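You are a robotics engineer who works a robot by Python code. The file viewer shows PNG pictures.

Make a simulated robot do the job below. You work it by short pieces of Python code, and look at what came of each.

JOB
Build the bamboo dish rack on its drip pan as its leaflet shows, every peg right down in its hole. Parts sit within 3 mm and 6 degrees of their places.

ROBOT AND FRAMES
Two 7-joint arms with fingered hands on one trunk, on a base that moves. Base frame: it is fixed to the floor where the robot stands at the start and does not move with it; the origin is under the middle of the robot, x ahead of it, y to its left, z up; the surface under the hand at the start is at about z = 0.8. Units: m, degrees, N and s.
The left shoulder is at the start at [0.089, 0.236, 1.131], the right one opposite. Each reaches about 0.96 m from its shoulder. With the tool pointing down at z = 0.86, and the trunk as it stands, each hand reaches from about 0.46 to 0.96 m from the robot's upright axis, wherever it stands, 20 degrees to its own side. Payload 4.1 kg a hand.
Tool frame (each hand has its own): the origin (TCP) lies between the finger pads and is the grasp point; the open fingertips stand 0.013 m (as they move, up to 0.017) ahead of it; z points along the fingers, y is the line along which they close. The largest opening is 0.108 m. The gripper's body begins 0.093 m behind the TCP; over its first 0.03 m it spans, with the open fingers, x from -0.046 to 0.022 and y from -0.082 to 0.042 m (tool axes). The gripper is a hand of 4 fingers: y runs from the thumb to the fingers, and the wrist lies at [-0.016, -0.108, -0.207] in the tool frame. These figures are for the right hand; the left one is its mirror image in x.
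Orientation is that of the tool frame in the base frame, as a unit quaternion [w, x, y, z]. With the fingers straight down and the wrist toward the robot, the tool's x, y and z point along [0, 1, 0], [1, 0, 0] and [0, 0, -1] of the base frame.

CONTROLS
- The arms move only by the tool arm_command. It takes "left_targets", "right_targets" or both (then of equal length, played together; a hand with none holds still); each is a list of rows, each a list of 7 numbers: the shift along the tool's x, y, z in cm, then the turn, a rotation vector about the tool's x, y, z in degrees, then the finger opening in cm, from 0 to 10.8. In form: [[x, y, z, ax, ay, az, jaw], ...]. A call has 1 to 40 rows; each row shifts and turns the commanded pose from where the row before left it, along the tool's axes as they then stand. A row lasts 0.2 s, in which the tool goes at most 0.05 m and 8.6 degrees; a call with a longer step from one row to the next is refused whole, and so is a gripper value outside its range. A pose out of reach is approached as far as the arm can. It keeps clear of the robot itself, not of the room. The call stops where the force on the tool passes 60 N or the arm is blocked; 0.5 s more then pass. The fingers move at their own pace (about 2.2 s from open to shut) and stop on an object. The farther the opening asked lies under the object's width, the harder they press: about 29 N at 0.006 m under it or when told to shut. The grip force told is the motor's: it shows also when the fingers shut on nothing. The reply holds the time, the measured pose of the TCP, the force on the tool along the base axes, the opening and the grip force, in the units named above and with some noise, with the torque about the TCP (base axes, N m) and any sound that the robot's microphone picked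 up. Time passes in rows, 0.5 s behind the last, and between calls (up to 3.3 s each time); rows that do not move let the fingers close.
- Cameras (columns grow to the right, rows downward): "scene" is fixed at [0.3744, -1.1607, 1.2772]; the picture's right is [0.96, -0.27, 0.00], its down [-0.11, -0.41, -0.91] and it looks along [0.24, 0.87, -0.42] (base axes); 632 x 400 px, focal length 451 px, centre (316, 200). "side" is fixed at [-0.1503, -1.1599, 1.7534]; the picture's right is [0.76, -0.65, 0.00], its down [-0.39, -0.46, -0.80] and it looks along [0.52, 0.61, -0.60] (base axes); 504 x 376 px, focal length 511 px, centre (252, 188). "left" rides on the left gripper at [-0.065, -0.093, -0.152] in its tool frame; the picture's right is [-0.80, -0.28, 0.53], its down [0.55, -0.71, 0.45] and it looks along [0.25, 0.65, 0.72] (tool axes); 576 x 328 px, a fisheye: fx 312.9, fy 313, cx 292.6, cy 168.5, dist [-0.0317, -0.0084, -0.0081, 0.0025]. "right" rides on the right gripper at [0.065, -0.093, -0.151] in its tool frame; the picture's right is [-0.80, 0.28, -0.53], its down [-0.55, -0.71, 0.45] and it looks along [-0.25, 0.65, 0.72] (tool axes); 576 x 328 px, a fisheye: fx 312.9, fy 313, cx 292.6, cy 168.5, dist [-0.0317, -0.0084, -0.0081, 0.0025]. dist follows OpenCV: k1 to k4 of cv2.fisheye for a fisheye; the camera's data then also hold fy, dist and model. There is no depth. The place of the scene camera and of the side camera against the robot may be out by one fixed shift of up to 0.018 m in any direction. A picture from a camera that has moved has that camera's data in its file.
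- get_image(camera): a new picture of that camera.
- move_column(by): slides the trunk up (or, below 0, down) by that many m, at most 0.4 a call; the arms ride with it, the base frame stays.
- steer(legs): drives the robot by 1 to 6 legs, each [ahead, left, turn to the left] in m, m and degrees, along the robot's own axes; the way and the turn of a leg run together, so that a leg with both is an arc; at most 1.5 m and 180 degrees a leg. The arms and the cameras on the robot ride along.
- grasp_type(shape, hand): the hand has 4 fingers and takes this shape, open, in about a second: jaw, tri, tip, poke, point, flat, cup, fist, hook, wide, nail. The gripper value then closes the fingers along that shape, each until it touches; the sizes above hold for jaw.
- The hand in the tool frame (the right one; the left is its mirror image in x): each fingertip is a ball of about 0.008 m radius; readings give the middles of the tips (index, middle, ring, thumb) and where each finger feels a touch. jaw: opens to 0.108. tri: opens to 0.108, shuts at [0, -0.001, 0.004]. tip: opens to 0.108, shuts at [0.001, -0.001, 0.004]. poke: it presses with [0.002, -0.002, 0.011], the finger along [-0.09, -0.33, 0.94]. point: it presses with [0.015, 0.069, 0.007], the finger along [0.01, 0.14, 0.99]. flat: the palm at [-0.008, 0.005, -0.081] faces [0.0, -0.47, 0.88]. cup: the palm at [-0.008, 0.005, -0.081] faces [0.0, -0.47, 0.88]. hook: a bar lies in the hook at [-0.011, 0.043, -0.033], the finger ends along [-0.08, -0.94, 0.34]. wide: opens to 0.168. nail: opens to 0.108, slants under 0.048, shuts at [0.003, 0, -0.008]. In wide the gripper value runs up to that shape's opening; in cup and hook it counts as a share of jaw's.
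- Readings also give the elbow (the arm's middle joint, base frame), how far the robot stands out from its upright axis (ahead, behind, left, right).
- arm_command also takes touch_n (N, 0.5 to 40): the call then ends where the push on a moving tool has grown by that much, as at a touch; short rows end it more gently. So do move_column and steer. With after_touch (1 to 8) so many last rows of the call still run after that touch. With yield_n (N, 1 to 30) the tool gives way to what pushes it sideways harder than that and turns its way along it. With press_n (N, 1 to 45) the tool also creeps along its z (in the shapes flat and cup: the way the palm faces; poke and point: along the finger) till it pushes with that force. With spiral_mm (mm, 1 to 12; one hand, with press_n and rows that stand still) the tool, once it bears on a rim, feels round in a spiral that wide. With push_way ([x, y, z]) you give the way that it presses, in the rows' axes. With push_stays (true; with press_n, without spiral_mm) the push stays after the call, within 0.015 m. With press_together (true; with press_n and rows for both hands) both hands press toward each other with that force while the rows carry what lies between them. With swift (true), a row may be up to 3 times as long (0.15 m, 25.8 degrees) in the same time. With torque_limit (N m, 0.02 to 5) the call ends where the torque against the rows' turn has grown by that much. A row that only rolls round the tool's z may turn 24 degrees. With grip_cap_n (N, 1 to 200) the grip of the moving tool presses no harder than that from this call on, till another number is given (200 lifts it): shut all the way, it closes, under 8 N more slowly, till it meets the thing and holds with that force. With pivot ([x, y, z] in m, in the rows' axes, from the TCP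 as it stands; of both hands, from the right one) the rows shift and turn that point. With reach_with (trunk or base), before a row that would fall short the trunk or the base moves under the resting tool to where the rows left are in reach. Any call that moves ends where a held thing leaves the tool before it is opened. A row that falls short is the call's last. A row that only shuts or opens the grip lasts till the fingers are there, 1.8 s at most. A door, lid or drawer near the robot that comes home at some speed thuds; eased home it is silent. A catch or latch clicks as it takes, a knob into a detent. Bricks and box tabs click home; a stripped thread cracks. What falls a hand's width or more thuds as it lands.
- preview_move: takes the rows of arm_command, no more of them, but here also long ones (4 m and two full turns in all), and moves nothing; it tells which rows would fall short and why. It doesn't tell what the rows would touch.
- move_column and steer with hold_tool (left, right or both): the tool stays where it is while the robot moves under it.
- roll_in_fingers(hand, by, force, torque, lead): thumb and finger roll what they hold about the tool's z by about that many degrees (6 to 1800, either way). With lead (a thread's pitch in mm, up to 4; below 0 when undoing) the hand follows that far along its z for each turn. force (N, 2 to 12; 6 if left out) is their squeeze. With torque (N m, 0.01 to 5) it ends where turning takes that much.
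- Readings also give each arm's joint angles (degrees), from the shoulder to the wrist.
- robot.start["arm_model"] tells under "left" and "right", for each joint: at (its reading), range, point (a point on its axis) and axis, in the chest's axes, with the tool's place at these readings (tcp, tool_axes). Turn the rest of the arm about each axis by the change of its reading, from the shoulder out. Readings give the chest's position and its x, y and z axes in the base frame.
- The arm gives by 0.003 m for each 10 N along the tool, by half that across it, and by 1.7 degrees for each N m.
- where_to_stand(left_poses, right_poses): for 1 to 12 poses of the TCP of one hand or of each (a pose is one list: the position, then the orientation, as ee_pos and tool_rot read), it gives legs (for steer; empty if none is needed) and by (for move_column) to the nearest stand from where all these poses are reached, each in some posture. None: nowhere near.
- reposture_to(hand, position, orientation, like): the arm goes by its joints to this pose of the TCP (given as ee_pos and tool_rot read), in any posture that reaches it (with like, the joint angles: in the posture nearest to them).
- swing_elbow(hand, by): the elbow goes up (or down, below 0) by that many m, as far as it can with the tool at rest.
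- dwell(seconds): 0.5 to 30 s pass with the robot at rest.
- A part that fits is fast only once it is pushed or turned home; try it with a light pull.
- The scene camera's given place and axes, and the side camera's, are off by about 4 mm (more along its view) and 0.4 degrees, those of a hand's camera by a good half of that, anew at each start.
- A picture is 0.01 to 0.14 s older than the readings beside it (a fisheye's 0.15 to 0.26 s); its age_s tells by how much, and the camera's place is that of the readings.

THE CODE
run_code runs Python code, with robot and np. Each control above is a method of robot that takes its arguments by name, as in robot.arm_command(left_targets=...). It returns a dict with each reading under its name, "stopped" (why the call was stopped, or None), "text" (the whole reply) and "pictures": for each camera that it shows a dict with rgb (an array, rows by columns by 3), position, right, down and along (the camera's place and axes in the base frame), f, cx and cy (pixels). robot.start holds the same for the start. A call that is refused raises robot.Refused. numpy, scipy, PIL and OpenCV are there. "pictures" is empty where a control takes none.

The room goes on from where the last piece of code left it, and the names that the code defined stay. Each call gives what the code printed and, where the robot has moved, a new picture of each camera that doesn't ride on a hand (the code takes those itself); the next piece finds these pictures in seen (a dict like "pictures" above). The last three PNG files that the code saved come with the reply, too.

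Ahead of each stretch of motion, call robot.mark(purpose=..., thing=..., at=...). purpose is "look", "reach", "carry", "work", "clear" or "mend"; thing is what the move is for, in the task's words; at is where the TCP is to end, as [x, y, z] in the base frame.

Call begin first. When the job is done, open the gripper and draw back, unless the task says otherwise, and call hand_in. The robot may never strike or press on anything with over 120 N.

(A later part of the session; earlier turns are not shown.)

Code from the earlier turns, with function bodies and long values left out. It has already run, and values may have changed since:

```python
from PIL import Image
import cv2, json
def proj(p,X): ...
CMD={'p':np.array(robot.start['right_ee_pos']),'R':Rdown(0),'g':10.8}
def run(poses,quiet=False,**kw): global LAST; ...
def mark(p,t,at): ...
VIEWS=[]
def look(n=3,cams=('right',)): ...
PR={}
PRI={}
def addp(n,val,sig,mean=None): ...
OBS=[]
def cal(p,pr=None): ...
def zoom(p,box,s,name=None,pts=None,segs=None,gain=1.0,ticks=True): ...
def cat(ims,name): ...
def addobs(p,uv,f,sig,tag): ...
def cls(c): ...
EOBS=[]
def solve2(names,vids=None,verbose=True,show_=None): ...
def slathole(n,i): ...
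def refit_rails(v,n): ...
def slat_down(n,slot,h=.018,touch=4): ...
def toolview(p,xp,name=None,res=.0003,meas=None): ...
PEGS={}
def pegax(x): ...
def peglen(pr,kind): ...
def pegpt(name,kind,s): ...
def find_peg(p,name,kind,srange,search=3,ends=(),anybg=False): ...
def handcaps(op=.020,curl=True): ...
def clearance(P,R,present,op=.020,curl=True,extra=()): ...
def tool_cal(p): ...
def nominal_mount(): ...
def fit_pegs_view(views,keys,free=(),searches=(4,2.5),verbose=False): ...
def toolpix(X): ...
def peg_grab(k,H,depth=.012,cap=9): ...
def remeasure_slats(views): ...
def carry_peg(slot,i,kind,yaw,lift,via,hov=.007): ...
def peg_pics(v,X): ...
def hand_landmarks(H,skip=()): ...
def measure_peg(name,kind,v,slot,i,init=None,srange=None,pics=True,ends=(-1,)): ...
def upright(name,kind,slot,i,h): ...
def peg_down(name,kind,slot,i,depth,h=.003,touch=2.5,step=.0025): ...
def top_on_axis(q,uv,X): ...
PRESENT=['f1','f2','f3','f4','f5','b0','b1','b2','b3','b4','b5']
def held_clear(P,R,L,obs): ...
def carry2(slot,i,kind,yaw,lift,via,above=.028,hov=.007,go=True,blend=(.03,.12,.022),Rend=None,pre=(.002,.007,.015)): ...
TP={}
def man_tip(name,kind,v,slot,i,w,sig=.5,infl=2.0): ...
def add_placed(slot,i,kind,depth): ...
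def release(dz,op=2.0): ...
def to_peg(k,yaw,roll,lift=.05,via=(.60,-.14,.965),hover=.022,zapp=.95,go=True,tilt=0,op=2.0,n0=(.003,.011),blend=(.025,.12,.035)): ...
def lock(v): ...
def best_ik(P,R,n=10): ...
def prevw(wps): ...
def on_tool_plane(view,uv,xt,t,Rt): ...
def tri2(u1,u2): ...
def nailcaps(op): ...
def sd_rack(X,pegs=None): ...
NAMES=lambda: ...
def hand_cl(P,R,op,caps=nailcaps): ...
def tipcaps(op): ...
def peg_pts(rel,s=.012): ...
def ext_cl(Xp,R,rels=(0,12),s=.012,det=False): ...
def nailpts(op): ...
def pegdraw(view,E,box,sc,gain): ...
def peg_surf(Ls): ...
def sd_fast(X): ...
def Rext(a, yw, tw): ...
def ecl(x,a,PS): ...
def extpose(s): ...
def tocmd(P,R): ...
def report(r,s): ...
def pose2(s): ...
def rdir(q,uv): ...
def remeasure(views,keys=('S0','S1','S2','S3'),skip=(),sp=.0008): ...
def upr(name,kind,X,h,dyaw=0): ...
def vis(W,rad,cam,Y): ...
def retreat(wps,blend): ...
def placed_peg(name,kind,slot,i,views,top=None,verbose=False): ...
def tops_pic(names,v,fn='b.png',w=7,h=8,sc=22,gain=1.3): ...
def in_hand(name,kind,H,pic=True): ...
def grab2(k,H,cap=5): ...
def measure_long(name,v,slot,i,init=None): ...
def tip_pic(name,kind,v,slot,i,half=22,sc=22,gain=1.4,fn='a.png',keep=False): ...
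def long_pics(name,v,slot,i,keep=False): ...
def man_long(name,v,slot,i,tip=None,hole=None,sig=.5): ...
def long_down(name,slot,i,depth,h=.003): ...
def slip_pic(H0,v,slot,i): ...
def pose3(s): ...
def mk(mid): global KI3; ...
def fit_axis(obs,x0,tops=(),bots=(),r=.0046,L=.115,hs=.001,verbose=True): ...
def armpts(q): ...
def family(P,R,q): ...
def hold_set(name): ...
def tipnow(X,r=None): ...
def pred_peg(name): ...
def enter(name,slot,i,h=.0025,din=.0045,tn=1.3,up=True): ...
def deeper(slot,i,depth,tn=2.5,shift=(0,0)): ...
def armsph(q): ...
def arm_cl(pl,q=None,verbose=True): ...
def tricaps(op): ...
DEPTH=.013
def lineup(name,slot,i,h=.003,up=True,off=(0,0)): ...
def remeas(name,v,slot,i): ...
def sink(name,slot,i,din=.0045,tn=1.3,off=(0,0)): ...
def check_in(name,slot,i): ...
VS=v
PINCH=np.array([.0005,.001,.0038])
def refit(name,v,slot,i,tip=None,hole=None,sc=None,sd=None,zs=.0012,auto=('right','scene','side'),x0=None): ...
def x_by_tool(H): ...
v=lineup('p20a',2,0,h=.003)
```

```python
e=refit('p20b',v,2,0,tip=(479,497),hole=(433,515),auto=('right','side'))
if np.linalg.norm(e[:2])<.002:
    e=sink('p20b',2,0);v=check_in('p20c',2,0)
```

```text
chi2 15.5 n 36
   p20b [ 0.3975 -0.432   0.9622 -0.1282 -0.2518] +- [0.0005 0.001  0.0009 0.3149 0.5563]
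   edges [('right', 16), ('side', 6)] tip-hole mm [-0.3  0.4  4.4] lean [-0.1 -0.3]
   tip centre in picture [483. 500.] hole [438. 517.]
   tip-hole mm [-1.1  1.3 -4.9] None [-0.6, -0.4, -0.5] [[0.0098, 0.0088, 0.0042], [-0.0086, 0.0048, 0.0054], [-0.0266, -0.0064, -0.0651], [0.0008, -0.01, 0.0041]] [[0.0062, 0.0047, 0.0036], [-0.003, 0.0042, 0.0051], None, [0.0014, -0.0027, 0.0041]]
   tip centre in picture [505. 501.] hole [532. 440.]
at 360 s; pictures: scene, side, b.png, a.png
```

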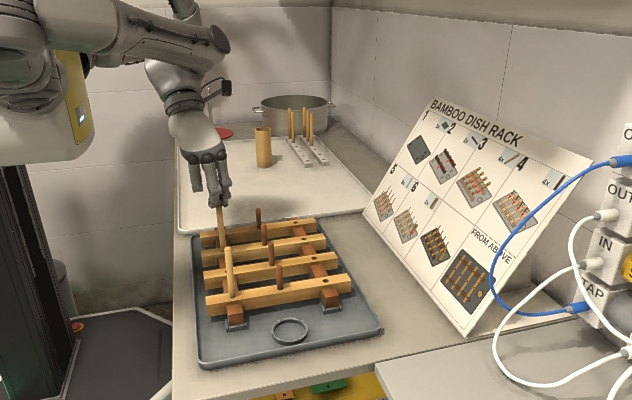

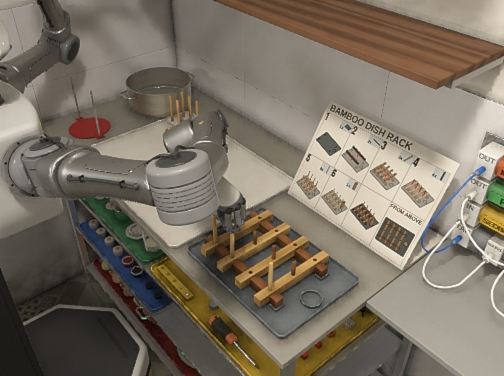

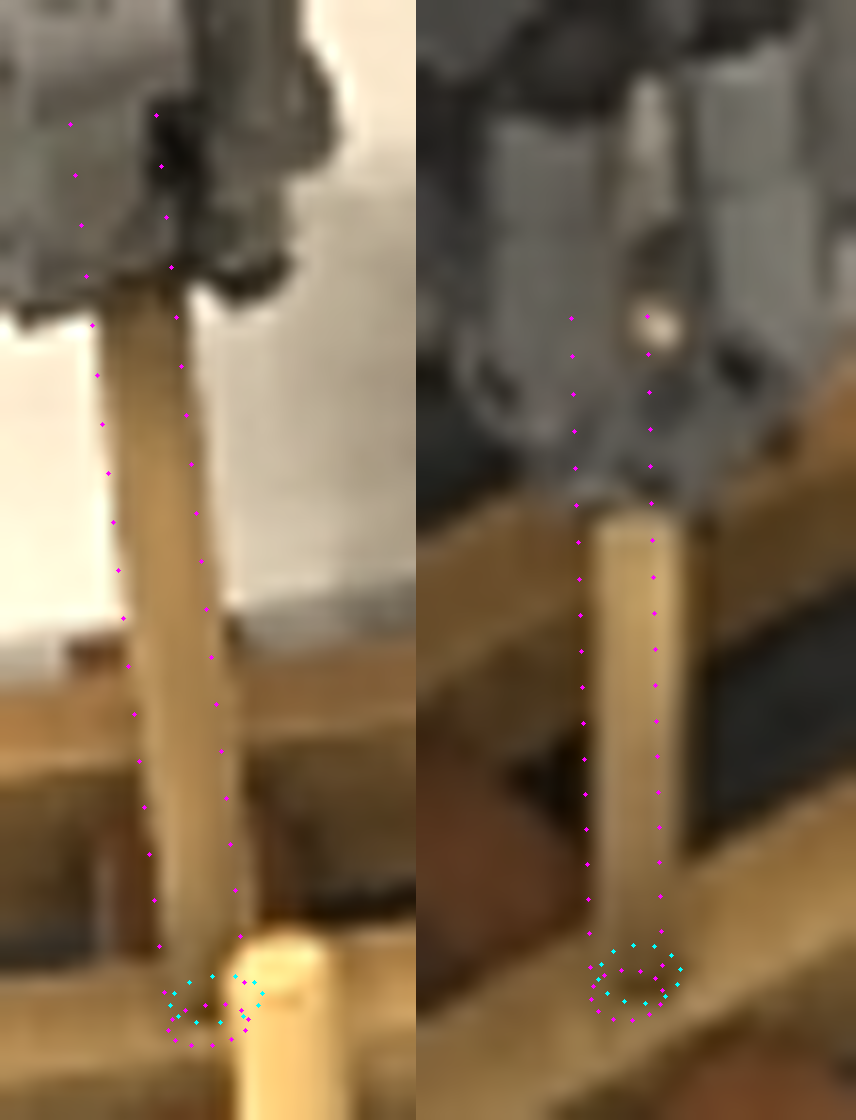

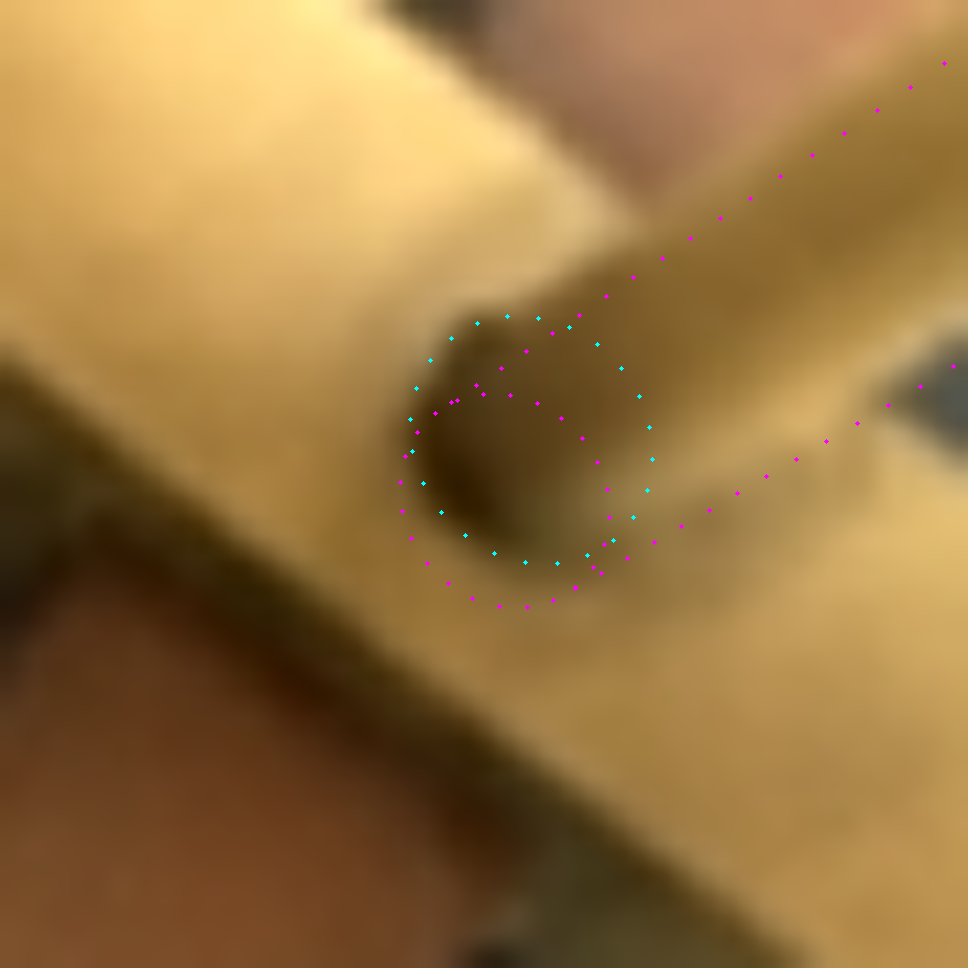

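```python
def let_go(op=2.4):
    p0,R=CMD['p'].copy(),CMD['R']
    mark('work','long light peg down into its hole',p0-[0,0,.002])
    r=run([(p0-[0,0,.001],R,0.),(p0-[0,0,.002],R,0.)],quiet=True);print('   pressed',r['stopped'],r['right_contact_force'],r['right_fingertips'],r.get('right_touch'))
    mark('clear','long light peg in its hole',p0-[0,0,.005])
    r=run([(p0-[0,0,.004],R,.5),(p0-[0,0,.005],R,1.0)],quiet=True);print('   opened',r['stopped'],r['right_contact_force'],r['right_gripper_width'],r['right_fingertips'],r.get('right_touch'))
    return r.get('right_touch') is None and np.linalg.norm(r['right_contact_force'])<1.8
e=deeper(2,0,.033,tn=2.0)
ok=False
if -e[2]>.026: ok=let_go()
print(ok)
v=look(3,('right','scene','side'))
X=slathole('S2',0)(PR);u=proj(cal(v['scene']),X).astype(int);u2=proj(cal(v['side']),X).astype(int)
cat([zoom(v['scene'],(u[0]-30,u[1]-65,u[0]+30,u[1]+20),9),zoom(v['side'],(u2[0]-30,u2[1]-65,u2[0]+30,u2[1]+20),9)],'b.png')
Image.fromarray(zoom(v['right'],(220,160,360,300),6,gain=1.5)).save('a.png')
```

```text
tip-hole mm [ -1.   -0.2 -27.3] stopped in row 9 (right hand): the force on the tool changed by as much as was asked; the commanded pose now lies on the row's line, as far along as the tool got [-0.2, 0.3, 0.1] [[0.0101, 0.0078, 0.0048], [-0.0087, 0.003, 0.0038], [-0.0266, -0.0064, -0.0651], [-0.0001, -0.0083, 0.0036]] [[0.0044, 0.0058, 0.0035], [-0.0039, 0.003, 0.004], None, [0.001, -0.0014, 0.0047]]
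   pressed None [-0.6, -0.3, -0.6] [[0.0101, 0.0078, 0.0048], [-0.0087, 0.003, 0.0038], [-0.0266, -0.0064, -0.0651], [-0.0001, -0.0083, 0.0036]] [[0.0047, 0.0055, 0.0038], [-0.0028, 0.0024, 0.004], None, [0.0009, -0.0024, 0.0036]]
   opened None [-0.2, -0.3, -0.2] 0.0119 [[0.0099, 0.0133, 0.0046], [-0.0096, 0.0146, 0.0047], [-0.0269, -0.0071, -0.0604], [-0.0002, -0.0141, 0.0034]] None
True
at 363 s; pictures: scene, side, b.png, a.png
```

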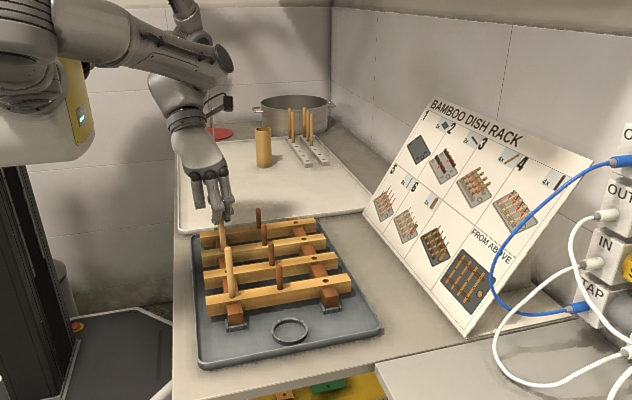

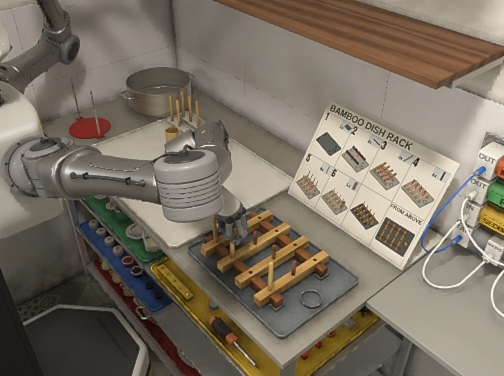

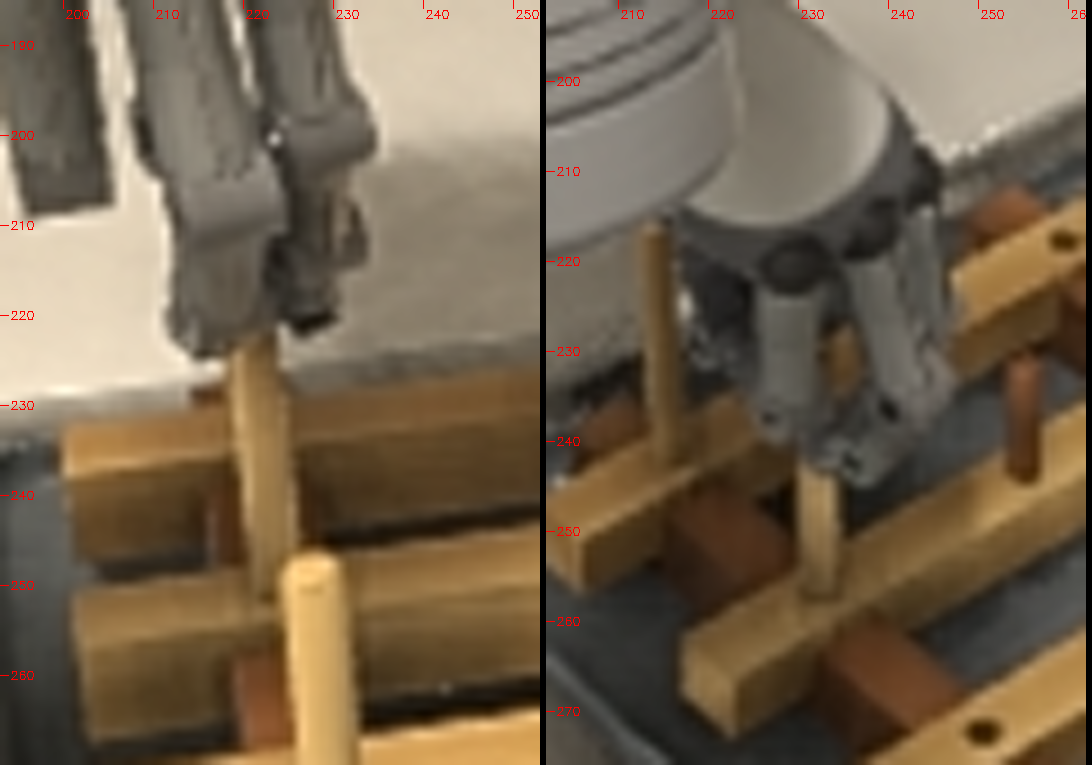

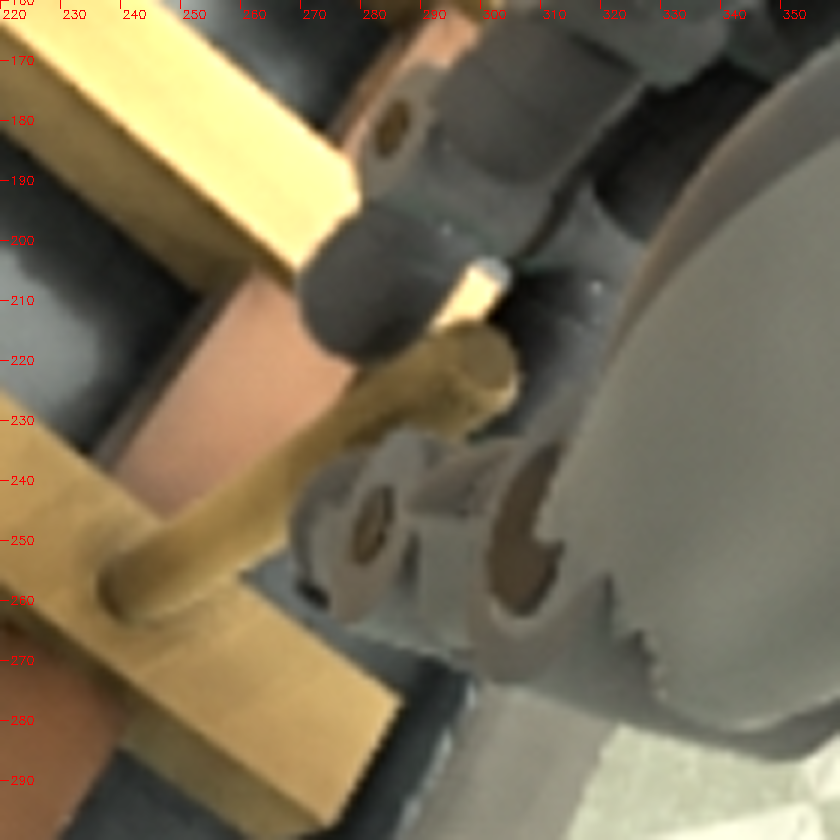

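```python
add_placed(2,0,'L',.029);CMD['g']=2.4
PINCH=np.array([.0003,.0012,.004])
v=to_peg('b3',-15,6,lift=.062,via=(.58,-.17,1.005),hover=.018,zapp=.975,op=2.4,n0=(.002,.010,.026),blend=(.02,.12,.035))
def tops(v,names):
    for n in names:
        s,i=int(n[1]),int(n[2]);x=placed_peg(n+'m',PEGS[n][2],s,i,[v['scene'],v['side']],top=PR[n][2]);print('  ',n,np.round(x,4))
    tops_pic(names,v)
if isinstance(v,dict):
    H=lock(v);tops(v,['q00','q20','q30'])
```

```text
rows 23 min clearance on the way 27.2 q20 at grip (np.float64(0.03164335957437389), 'b4')
23 rows: every row is in reach
right fingertips at the last pose, as now bent (base frame): [[0.74, 0.191, 0.94], [0.736, 0.173, 0.938], [0.709, 0.154, 1.0], [0.711, 0.188, 0.94]]
t 369.5 stopped: None | ee_pos=[0.7238, 0.184, 0.9426] contact_force=[-0.3, 0.3, -0.8] wrist_torque=[0.0, 0.01, 0.0] gripper_width=0.0233 finger_force=0.0 joint angles=[101.6, 8.0, -81.8, 47.9, -112.1, 73.5, -98.0] elbow=[0.4572, -0.1213, 1.1969]
    ["right joints allow a turn about the tool's z of: [30.0, -60.0]", 'stops so far: 1, the hardest at 78 N']
    err mm [-4.2  1.9  0.5] deg [0.07 0.11 0.35]
['f4', 'f5', 'b3', 'b4', 'b5']
chi2 49.6 n 73
   v253 [ 0.0009  0.0022 -0.0002  0.0404 -0.0556  0.0098] +- [0.0003 0.0003 0.0004 0.0771 0.072  0.0729]
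chi2 57.3 n 81
   v253 [ 0.0006  0.0028  0.0006  0.0142 -0.0271  0.0295] +- [0.0003 0.0003 0.0003 0.0764 0.0705 0.0717]
tool by camera - measured mm [-0.4 -0.4 -1.5] cmd [-4.5  1.5 -1. ]
   q00 [ 0.3987 -0.5729  0.9296 -0.1492 -0.2439]
   q20 [ 0.3979 -0.432   0.9298 -0.9896  0.2827]
   q30 [ 0.3992 -0.3615  0.9292 -0.8003 -1.2878]
at 369 s; pictures: scene, side, a.png, b.png
```

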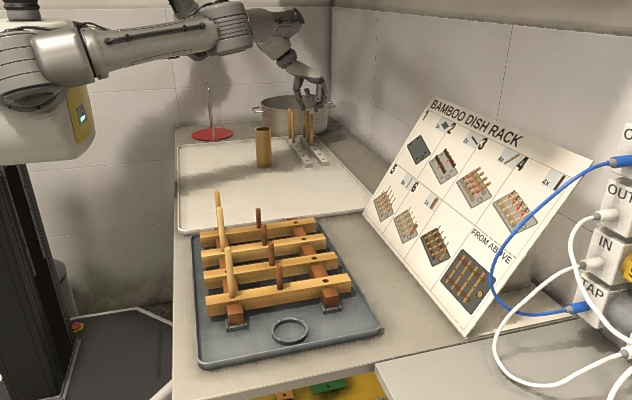

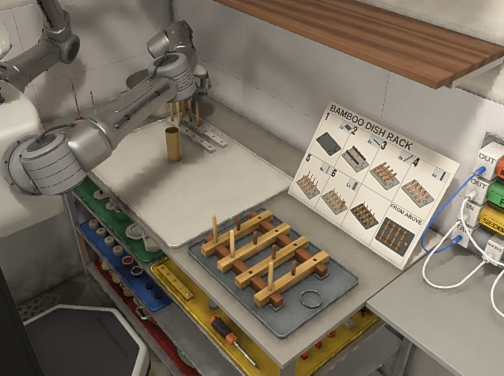

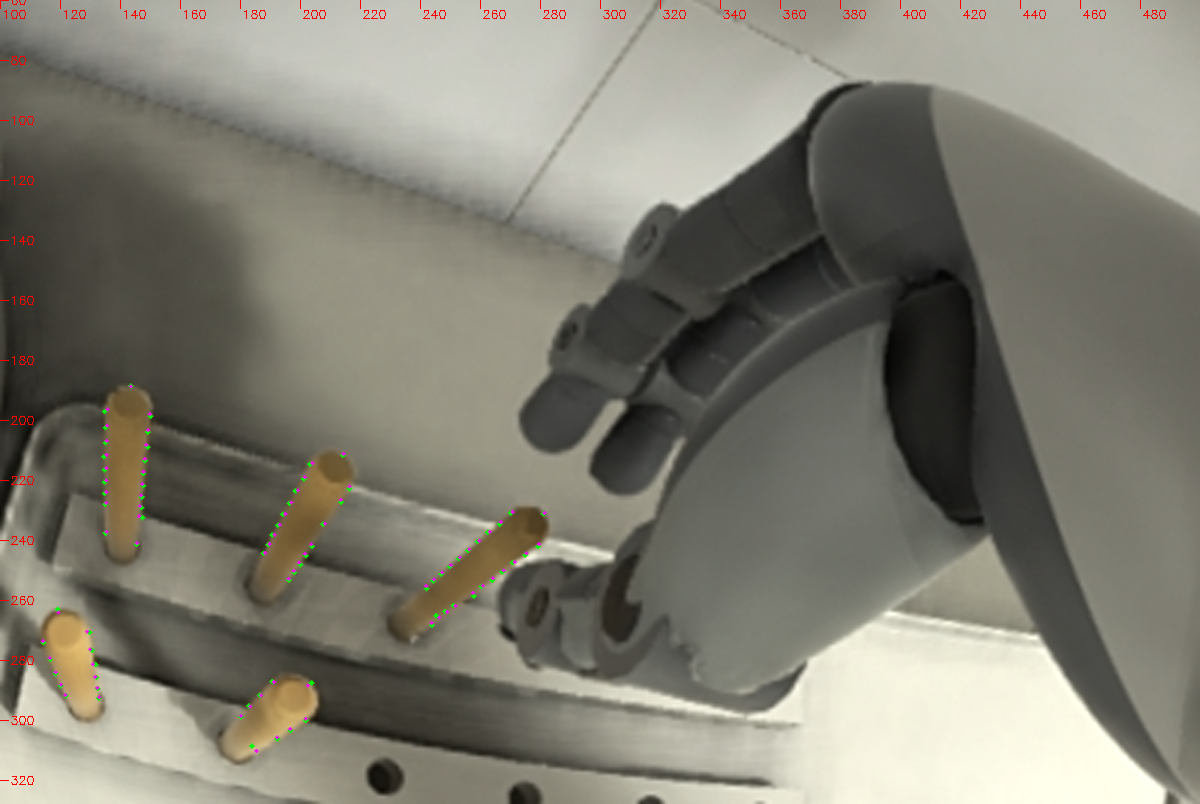

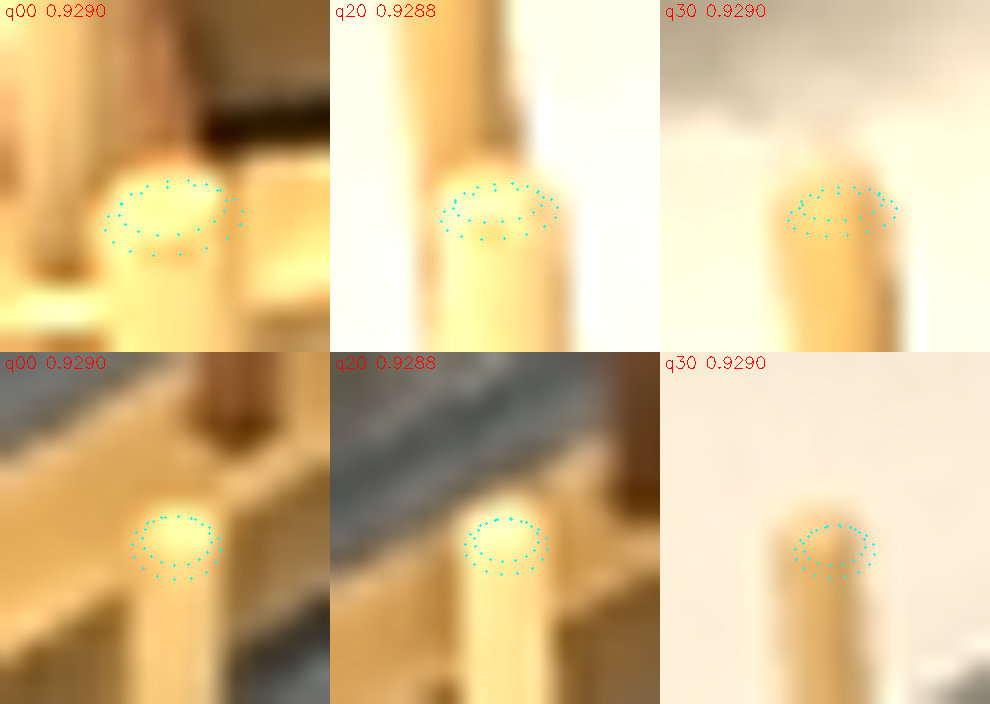

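```python
def good_grip(r):
    t=r.get('right_touch');return t is not None and all(t[j] is not None for j in(0,1,3))
def measure2(name,v,slot,i,auto=('right','scene','side')):
    H=v['right'];n=hand_landmarks(H,[(slot,i)])
    if n>=2: solve2([],[H['id']],False)
    addp(name,x_by_tool(H)-[0,0,.001,0,0],[.0012,.0012,.001,4,4]);PEGS[name]=(0,0,'L');ids=[p['id'] for p in v.values()];X=slathole('S%d'%slot,i)(PR)
    for k,(s,smax) in enumerate(((5,.05),(4,.075),(3,.10),(2.2,.108),(2,.108))):
        EOBS[:]=[o for o in EOBS if o['tag']!=name]
        for c in auto:
            o=find_peg(v[c],name,'L',(.02 if c=='right' else DEPTH+.012,smax),s if c=='right' else max(1.3,s*.55),ends=(),anybg=False)
            if o is not None: EOBS.append(o)
        solve2([name],ids,k==4,show_=[name])
    B=pegpt(name,'L',None)(PR);print('   landmarks',n,'edges',[(VIEWS[o['vid']]['cam'],len(o['uv'])) for o in EOBS if o['tag']==name],'tip-hole mm',np.round((B-X)*1000,1),'lean',np.round(PR[name][3:],1))
    long_pics(name,v,slot,i);return B-X
r=peg_grab('b3',H,depth=.013,cap=3)
if r is not None and good_grip(r):
    PRESENT.remove('b3');PINCH=np.array([.0005,.001,.0038])
    v=carry2(1,0,'L',-65,.06,[[.60,-.13,1.0],[.445,-.40,1.005]],above=.028,hov=.008,blend=(.03,.08,.022))
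    if isinstance(v,dict): e=measure2('p10a',v,1,0,auto=('right','side'))
```

```text
move [  4.5  -1.5 -30. ]
t 372.1 stopped: None | ee_pos=[0.7288, 0.1827, 0.9118] contact_force=[0.1, -0.3, 0.8] wrist_torque=[0.04, 0.0, -0.02] gripper_width=0.0038 finger_force=2.9 joint angles=[99.4, 6.9, -83.1, 46.6, -113.3, 71.3, -97.5] elbow=[0.458, -0.1169, 1.174]
    ["right joints allow a turn about the tool's z of: [30.0, -60.0]", 'stops so far: 1, the hardest at 78 N']
    err mm [-3.7  2.1 -0.3] deg [-0.02  0.05  0.19]
[[0.0087, 0.0056, 0.0037], [-0.0089, 0.0079, 0.0037], [-0.0274, -0.0063, -0.0617], [0.0006, -0.0111, 0.0018]] [[0.0039, 0.0018, 0.0037], [-0.0045, 0.003, 0.0037], None, [0.0, -0.0042, 0.0036]]
rows 25 peg clearance 9.6 q31 hand 31.8 b4 hand at bottom (np.float64(0.0298661105226227), 'q00')
25 rows: every row is in reach
right fingertips at the last pose, as now bent (base frame): [[0.408, -0.501, 0.955], [0.393, -0.511, 0.953], [0.364, -0.508, 1.016], [0.394, -0.489, 0.955]]
at 372 s; pictures: scene, side
```

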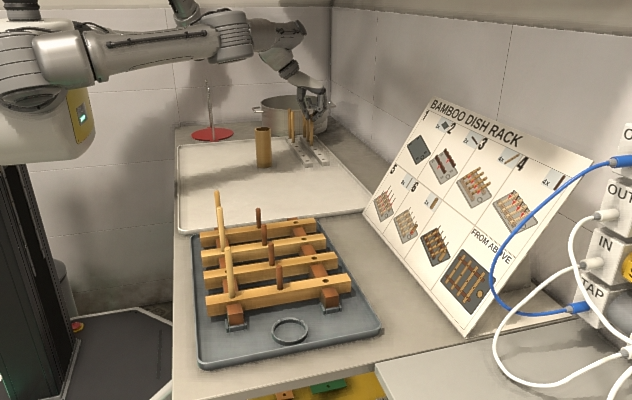

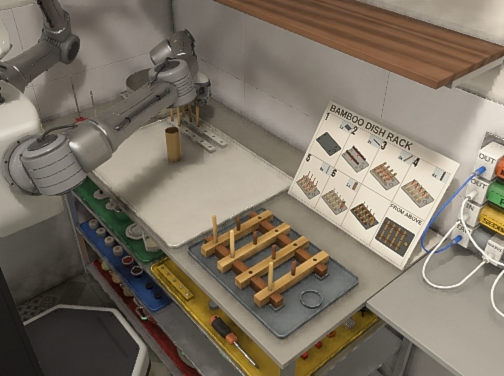

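```python
v=carry2(1,0,'L',-65,.06,[[.60,-.13,1.01],[.447,-.44,1.025]],above=.035,hov=.008,blend=(.03,.06,.022))
if isinstance(v,dict): e=measure2('p10a',v,1,0,auto=('right','side'))
```

```text
rows 25 peg clearance 28.0 q31 hand 31.8 b4 hand at bottom (np.float64(0.0298661105226227), 'q00')
25 rows: every row is in reach
right fingertips at the last pose, as now bent (base frame): [[0.408, -0.501, 0.955], [0.393, -0.511, 0.953], [0.364, -0.508, 1.016], [0.394, -0.489, 0.955]]
t 379.0 stopped: None | ee_pos=[0.398, -0.5, 0.9576] contact_force=[-0.8, 0.3, -0.1] wrist_torque=[0.03, -0.04, 0.01] gripper_width=0.0002 finger_force=3.6 joint angles=[90.3, 118.1, -91.6, 133.0, -114.4, 80.6, -76.0] elbow=[0.0468, -0.5964, 1.2553]
    ["right joints allow a turn about the tool's z of: [320.0, -60.0]", 'stops so far: 1, the hardest at 78 N']
    err mm [0.1 1.  1. ] deg [-0.17 -0.03  0.45]
[[0.0102, 0.0034, 0.0049], [-0.0086, 0.0075, 0.0041], [-0.0276, -0.0062, -0.0657], [0.0008, -0.0094, 0.0032]] [[0.0034, 0.003, 0.0029], [-0.0059, 0.0034, 0.0042], None, [-0.0003, -0.0044, 0.0043]]
chi2 8.6 n 23
   p10a [ 0.3982 -0.5003  0.967  -1.6202 -1.8128] +- [0.0005 0.0012 0.001  0.4409 0.8882]
   landmarks 4 edges [('right', 10), ('side', 5)] tip-hole mm [2.3 4.8 9.3] lean [-1.6 -1.8]
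   tip centre in picture [494. 498.] hole [540. 528.]
at 379 s; pictures: scene, side, b.png, a.png
```

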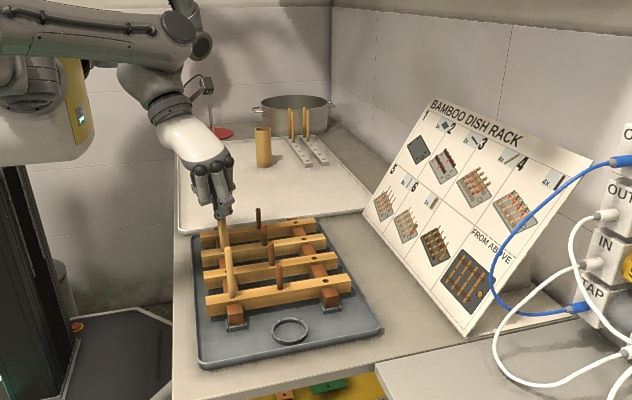

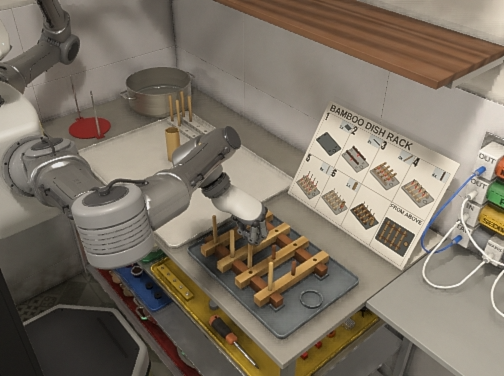

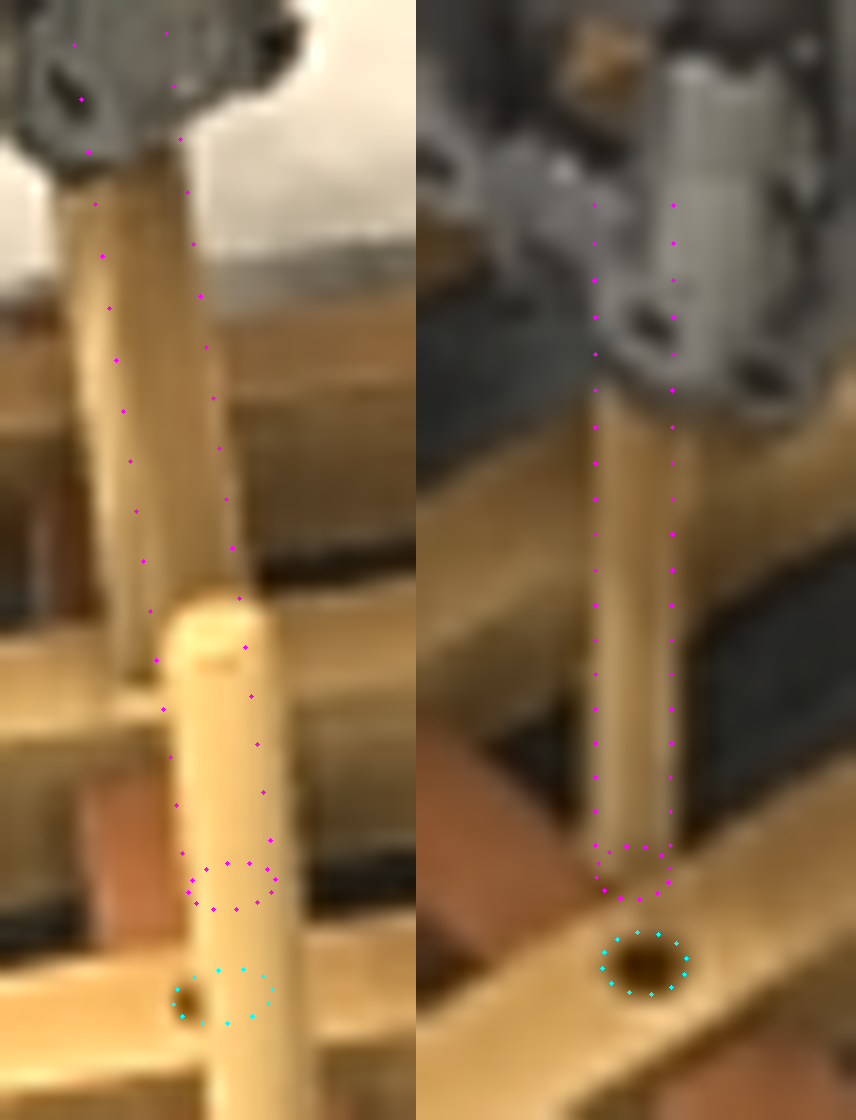

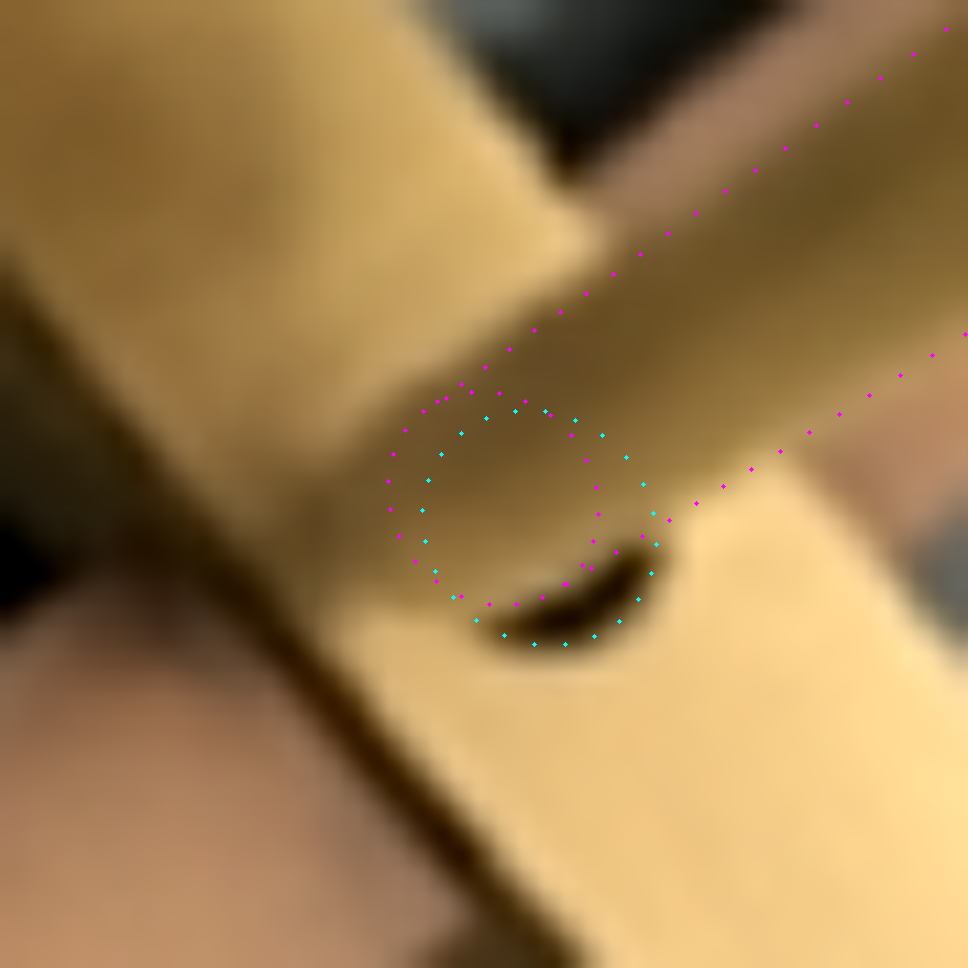

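```python
def enh(H,fn='c.png'):
    x0,y0=TP['o'];im=H['rgb'][y0:y0+44,x0:x0+44].astype(np.float32)
    L=np.log(im.mean(2)+3);hp=L-cv2.GaussianBlur(L,(0,0),2.5);ch_=np.log((im[...,0]+3)/(im[...,1]+3));ch2=np.log((im[...,1]+3)/(im[...,2]+3))
    def nm(a,lo=8,hi=92): a=cv2.resize(a,None,fx=11,fy=11,interpolation=cv2.INTER_CUBIC);l,h=np.percentile(a,[lo,hi]);return np.clip((a-l)/(h-l)*255,0,255).astype(np.uint8)
    Image.fromarray(np.vstack([np.hstack([nm(L),nm(hp,12,88)]),np.hstack([nm(ch_,5,80),nm(ch2,15,98)])])).save(fn)
enh(v['right'])
```

```text
at 379 s; pictures: c.png
```

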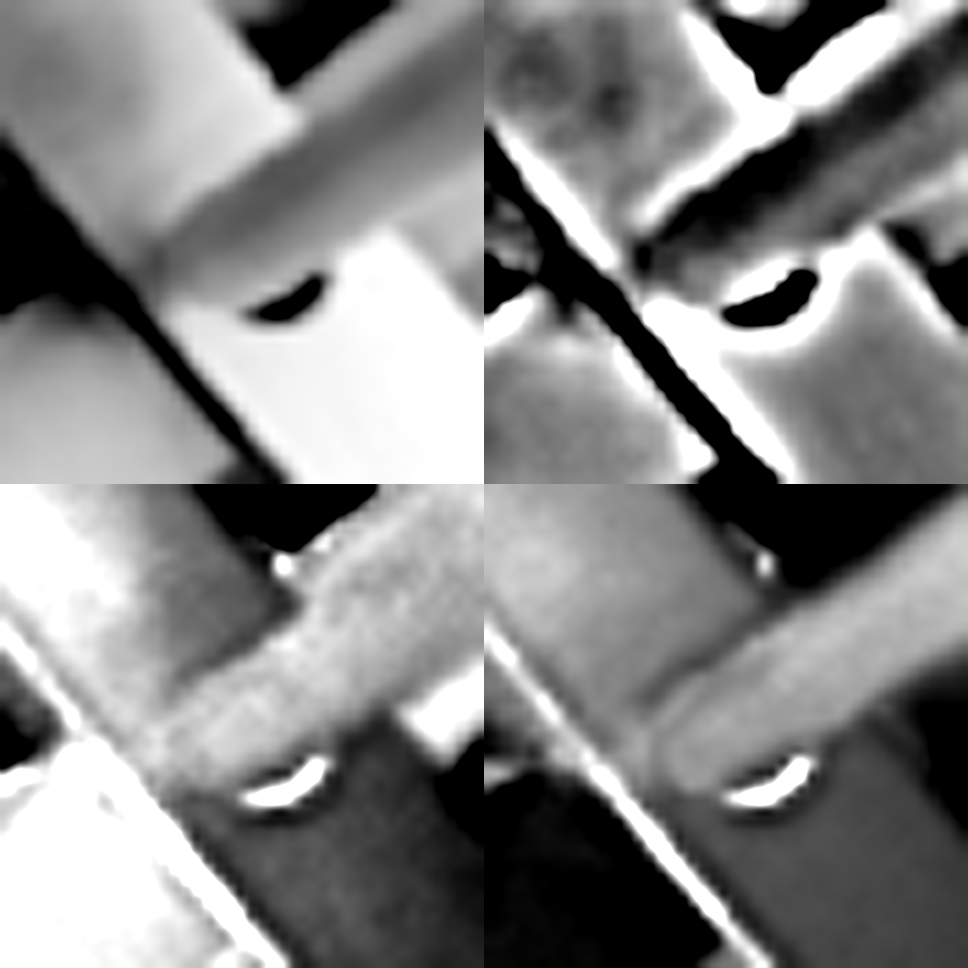

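```python
e=refit('p10a',v,1,0,tip=(455,516),sd=(632,880),auto=('right','side'))
if np.linalg.norm(e[:2])<.012 and .006<e[2]<.013:
    v=lineup('p10a',1,0,h=.003)
    def remeas(name,v,slot,i,auto=('right','scene','side')):
        H=v['right'];x=pred_peg(name);PRI[name]=(x.copy(),np.array([.0012,.0012,.001,1.2,1.2]))
        n=hand_landmarks(H,[(slot,i)])
        if n>=2: solve2([],[H['id']],False)
        ids=[p['id'] for p in v.values()];X=slathole('S%d'%slot,i)(PR)
        for k,s in enumerate((3,2.2,2)):
            EOBS[:]=[o for o in EOBS if o['tag']!=name]
            for c in auto:
                o=find_peg(v[c],name,'L',(.02 if c=='right' else DEPTH+.012,.108),s if c=='right' else max(1.3,s*.55),ends=(),anybg=False)
                if o is not None: EOBS.append(o)
            solve2([name],ids,k==2,show_=[name])
        B=pegpt(name,'L',None)(PR);print('   landmarks',n,'edges',[(VIEWS[o['vid']]['cam'],len(o['uv'])) for o in EOBS if o['tag']==name],'tip-hole mm',np.round((B-X)*1000,1),'lean',np.round(PR[name][3:],1))
        long_pics(name,v,slot,i);return B-X
    e=remeas('p10b',v,1,0,auto=('right','side'))
```

```text
chi2 9.6 n 29
   p10a [ 0.398  -0.5005  0.9659 -1.9285 -2.4633] +- [0.0004 0.001  0.0007 0.2586 0.5765]
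   edges [('right', 11), ('side', 6)] tip-hole mm [2.7 6.  8.2] lean [-1.9 -2.5]
   tip centre in picture [458. 514.] hole [540. 530.]
   lined up, tip-hole by the arm mm [-0.3  1.2  2.4] None [0.7, 0.2, -0.6] [[0.0102, 0.0034, 0.0049], [-0.0086, 0.0075, 0.0041], [-0.0276, -0.0062, -0.0657], [0.0008, -0.0094, 0.0032]] [[0.0042, 0.0031, 0.0028], [-0.0048, 0.0049, 0.0047], None, [-0.0008, -0.005, 0.004]]
chi2 21.7 n 30
   p10b [ 0.3985 -0.5008  0.9607 -0.0694 -0.6545] +- [0.0005 0.001  0.001  0.3512 0.7189]
   landmarks 4 edges [('right', 18), ('side', 4)] tip-hole mm [-0.5  2.1  2.8] lean [-0.1 -0.7]
   tip centre in picture [507. 479.] hole [505. 460.]
at 380 s; pictures: scene, side, b.png, a.png
```

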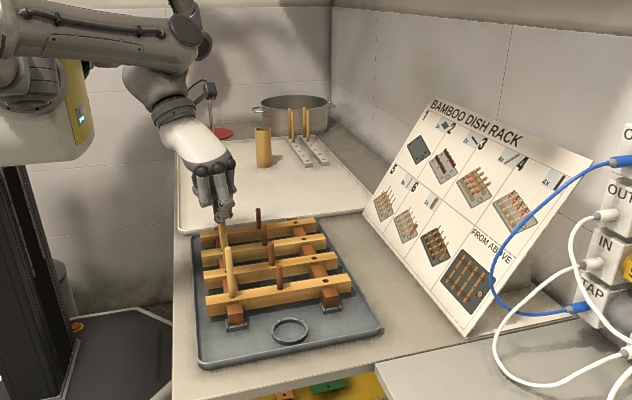

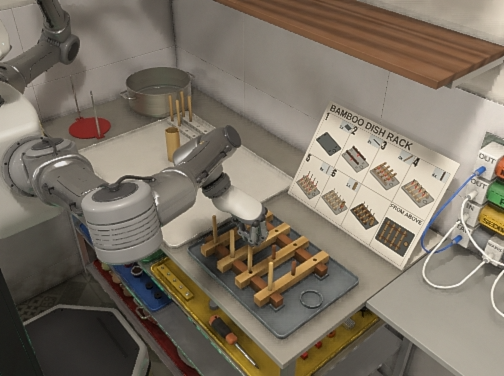

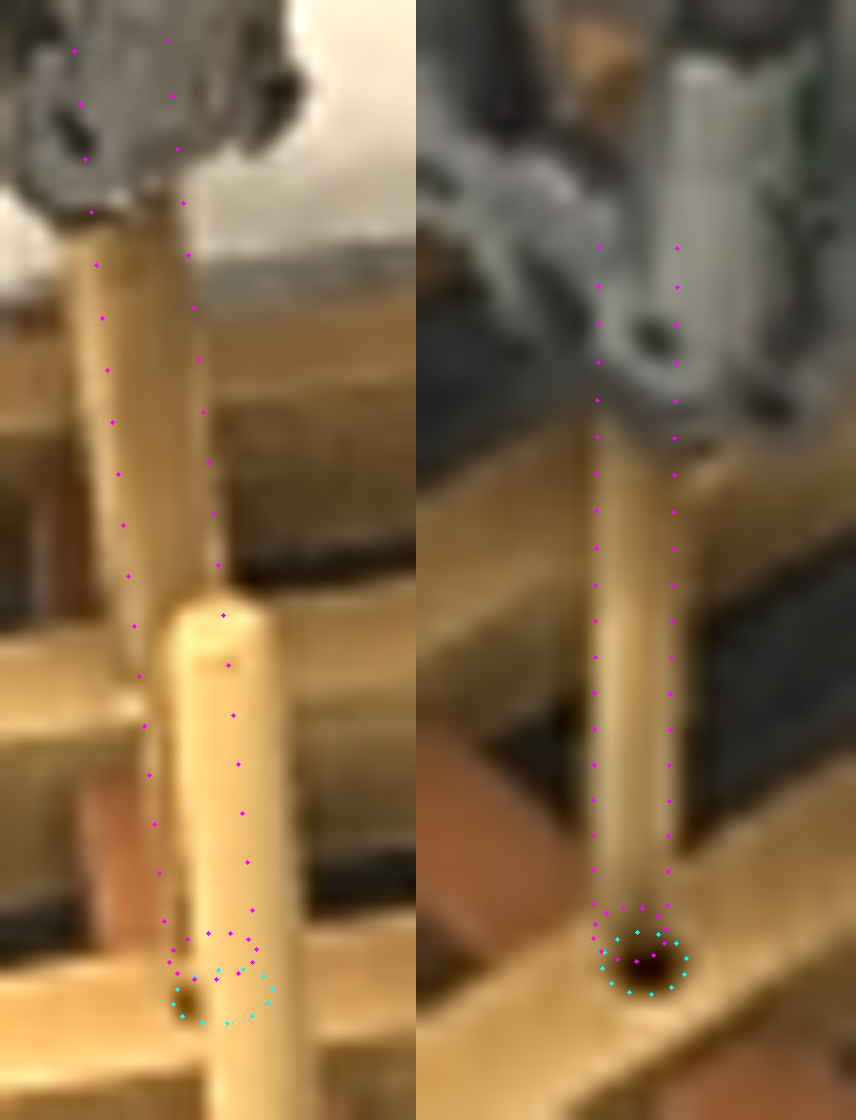

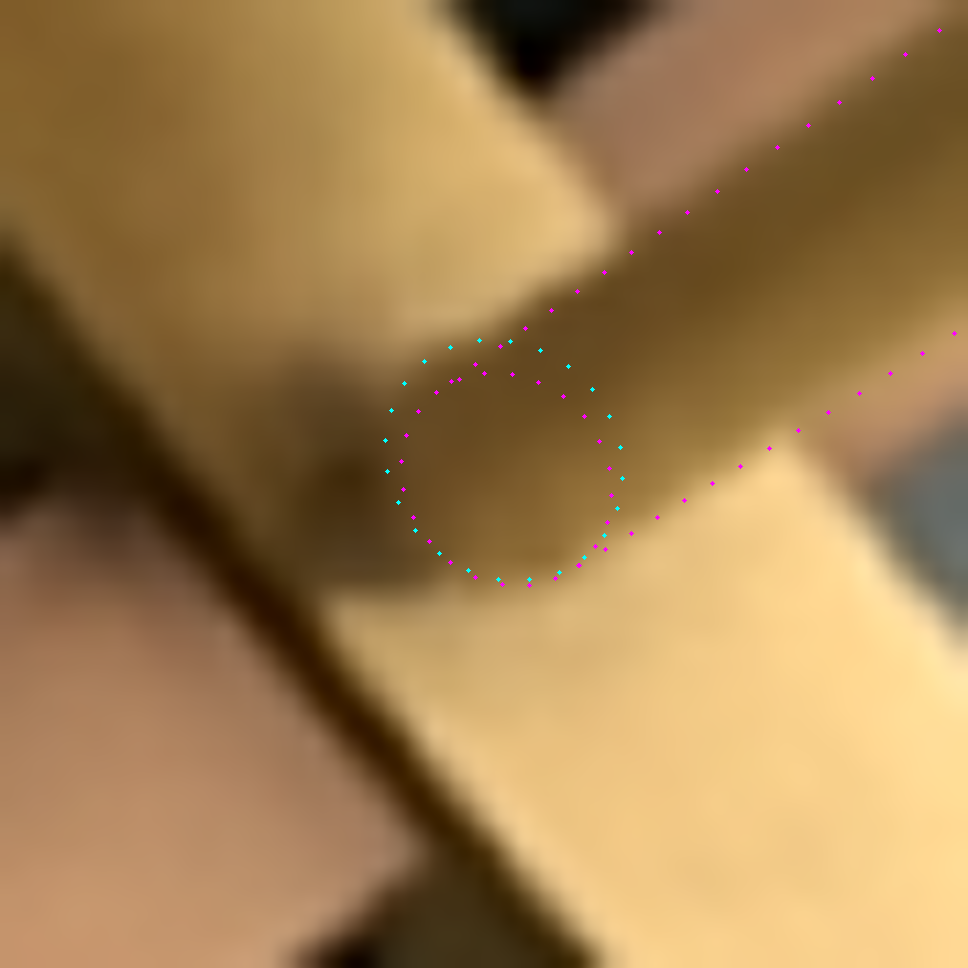

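```python
enh(v['right'])
bd,sd_=TP['side'];u=proj(cal(v['side']),slathole('S1',0)(PR));print(u,bd)
a=v['side']['rgb'][int(u[1])-7:int(u[1])+4,int(u[0])-5:int(u[0])+6].astype(float).mean(2);print(np.round(a).astype(int))
a=VS['side']['rgb'][int(u[1])-7:int(u[1])+4,int(u[0])-5:int(u[0])+6].astype(float).mean(2);print(np.round(a).astype(int))
```

```text
[250.4204 272.1785] [239 224 261 280]
[[ 70  45  65 128 115 105 112  38  32  72  96]
 [ 76  68  76 122 111  98  92  47  73  95  95]
 [ 79  72  80 112 100  91  99  96  92  96  92]
 [ 78  75  82 106  93  81  96  94  89  96  96]
 [ 76  77  92 100  87  70  93  98  93  99 102]
 [ 80  99 122  99  66  60  83 111 101 105 107]
 [116 121 127 105  48  35  38  85 118 120 124]
 [122 119 120  90  29  11  25  85 133 132 133]
 [120 121 129 128  77  54  68 131 147 136 112]
 [120 125 129 129 143 155 158 153 146 104  62]
 [127 130 132 130 146 153 154 127  77  55  46]]
[[ 81  75  73  73  77  77  71  67  77 111 141]
 [ 86  81  75  73  72  68  74  81 118 139 139]
 [ 91  86  78  70  70  82 121 141 138 136 135]
 [ 90  87  77  79 109 141 141 137 134 134 135]
 [ 88  85  89 119 140 141 137 133 132 134 136]
 [ 91 110 136 140 143 130 127 139 138 137 138]
 [126 133 137 122  63  48  57 103 141 142 145]
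 [134 132 132  96  34  27  37  90 147 150 153]
 [130 131 136 138  82  60  75 137 159 157 132]
 [133 134 136 143 147 156 160 162 159 118  70]
 [136 138 139 143 150 158 159 134  82  59  50]]
at 380 s; pictures: c.png
```

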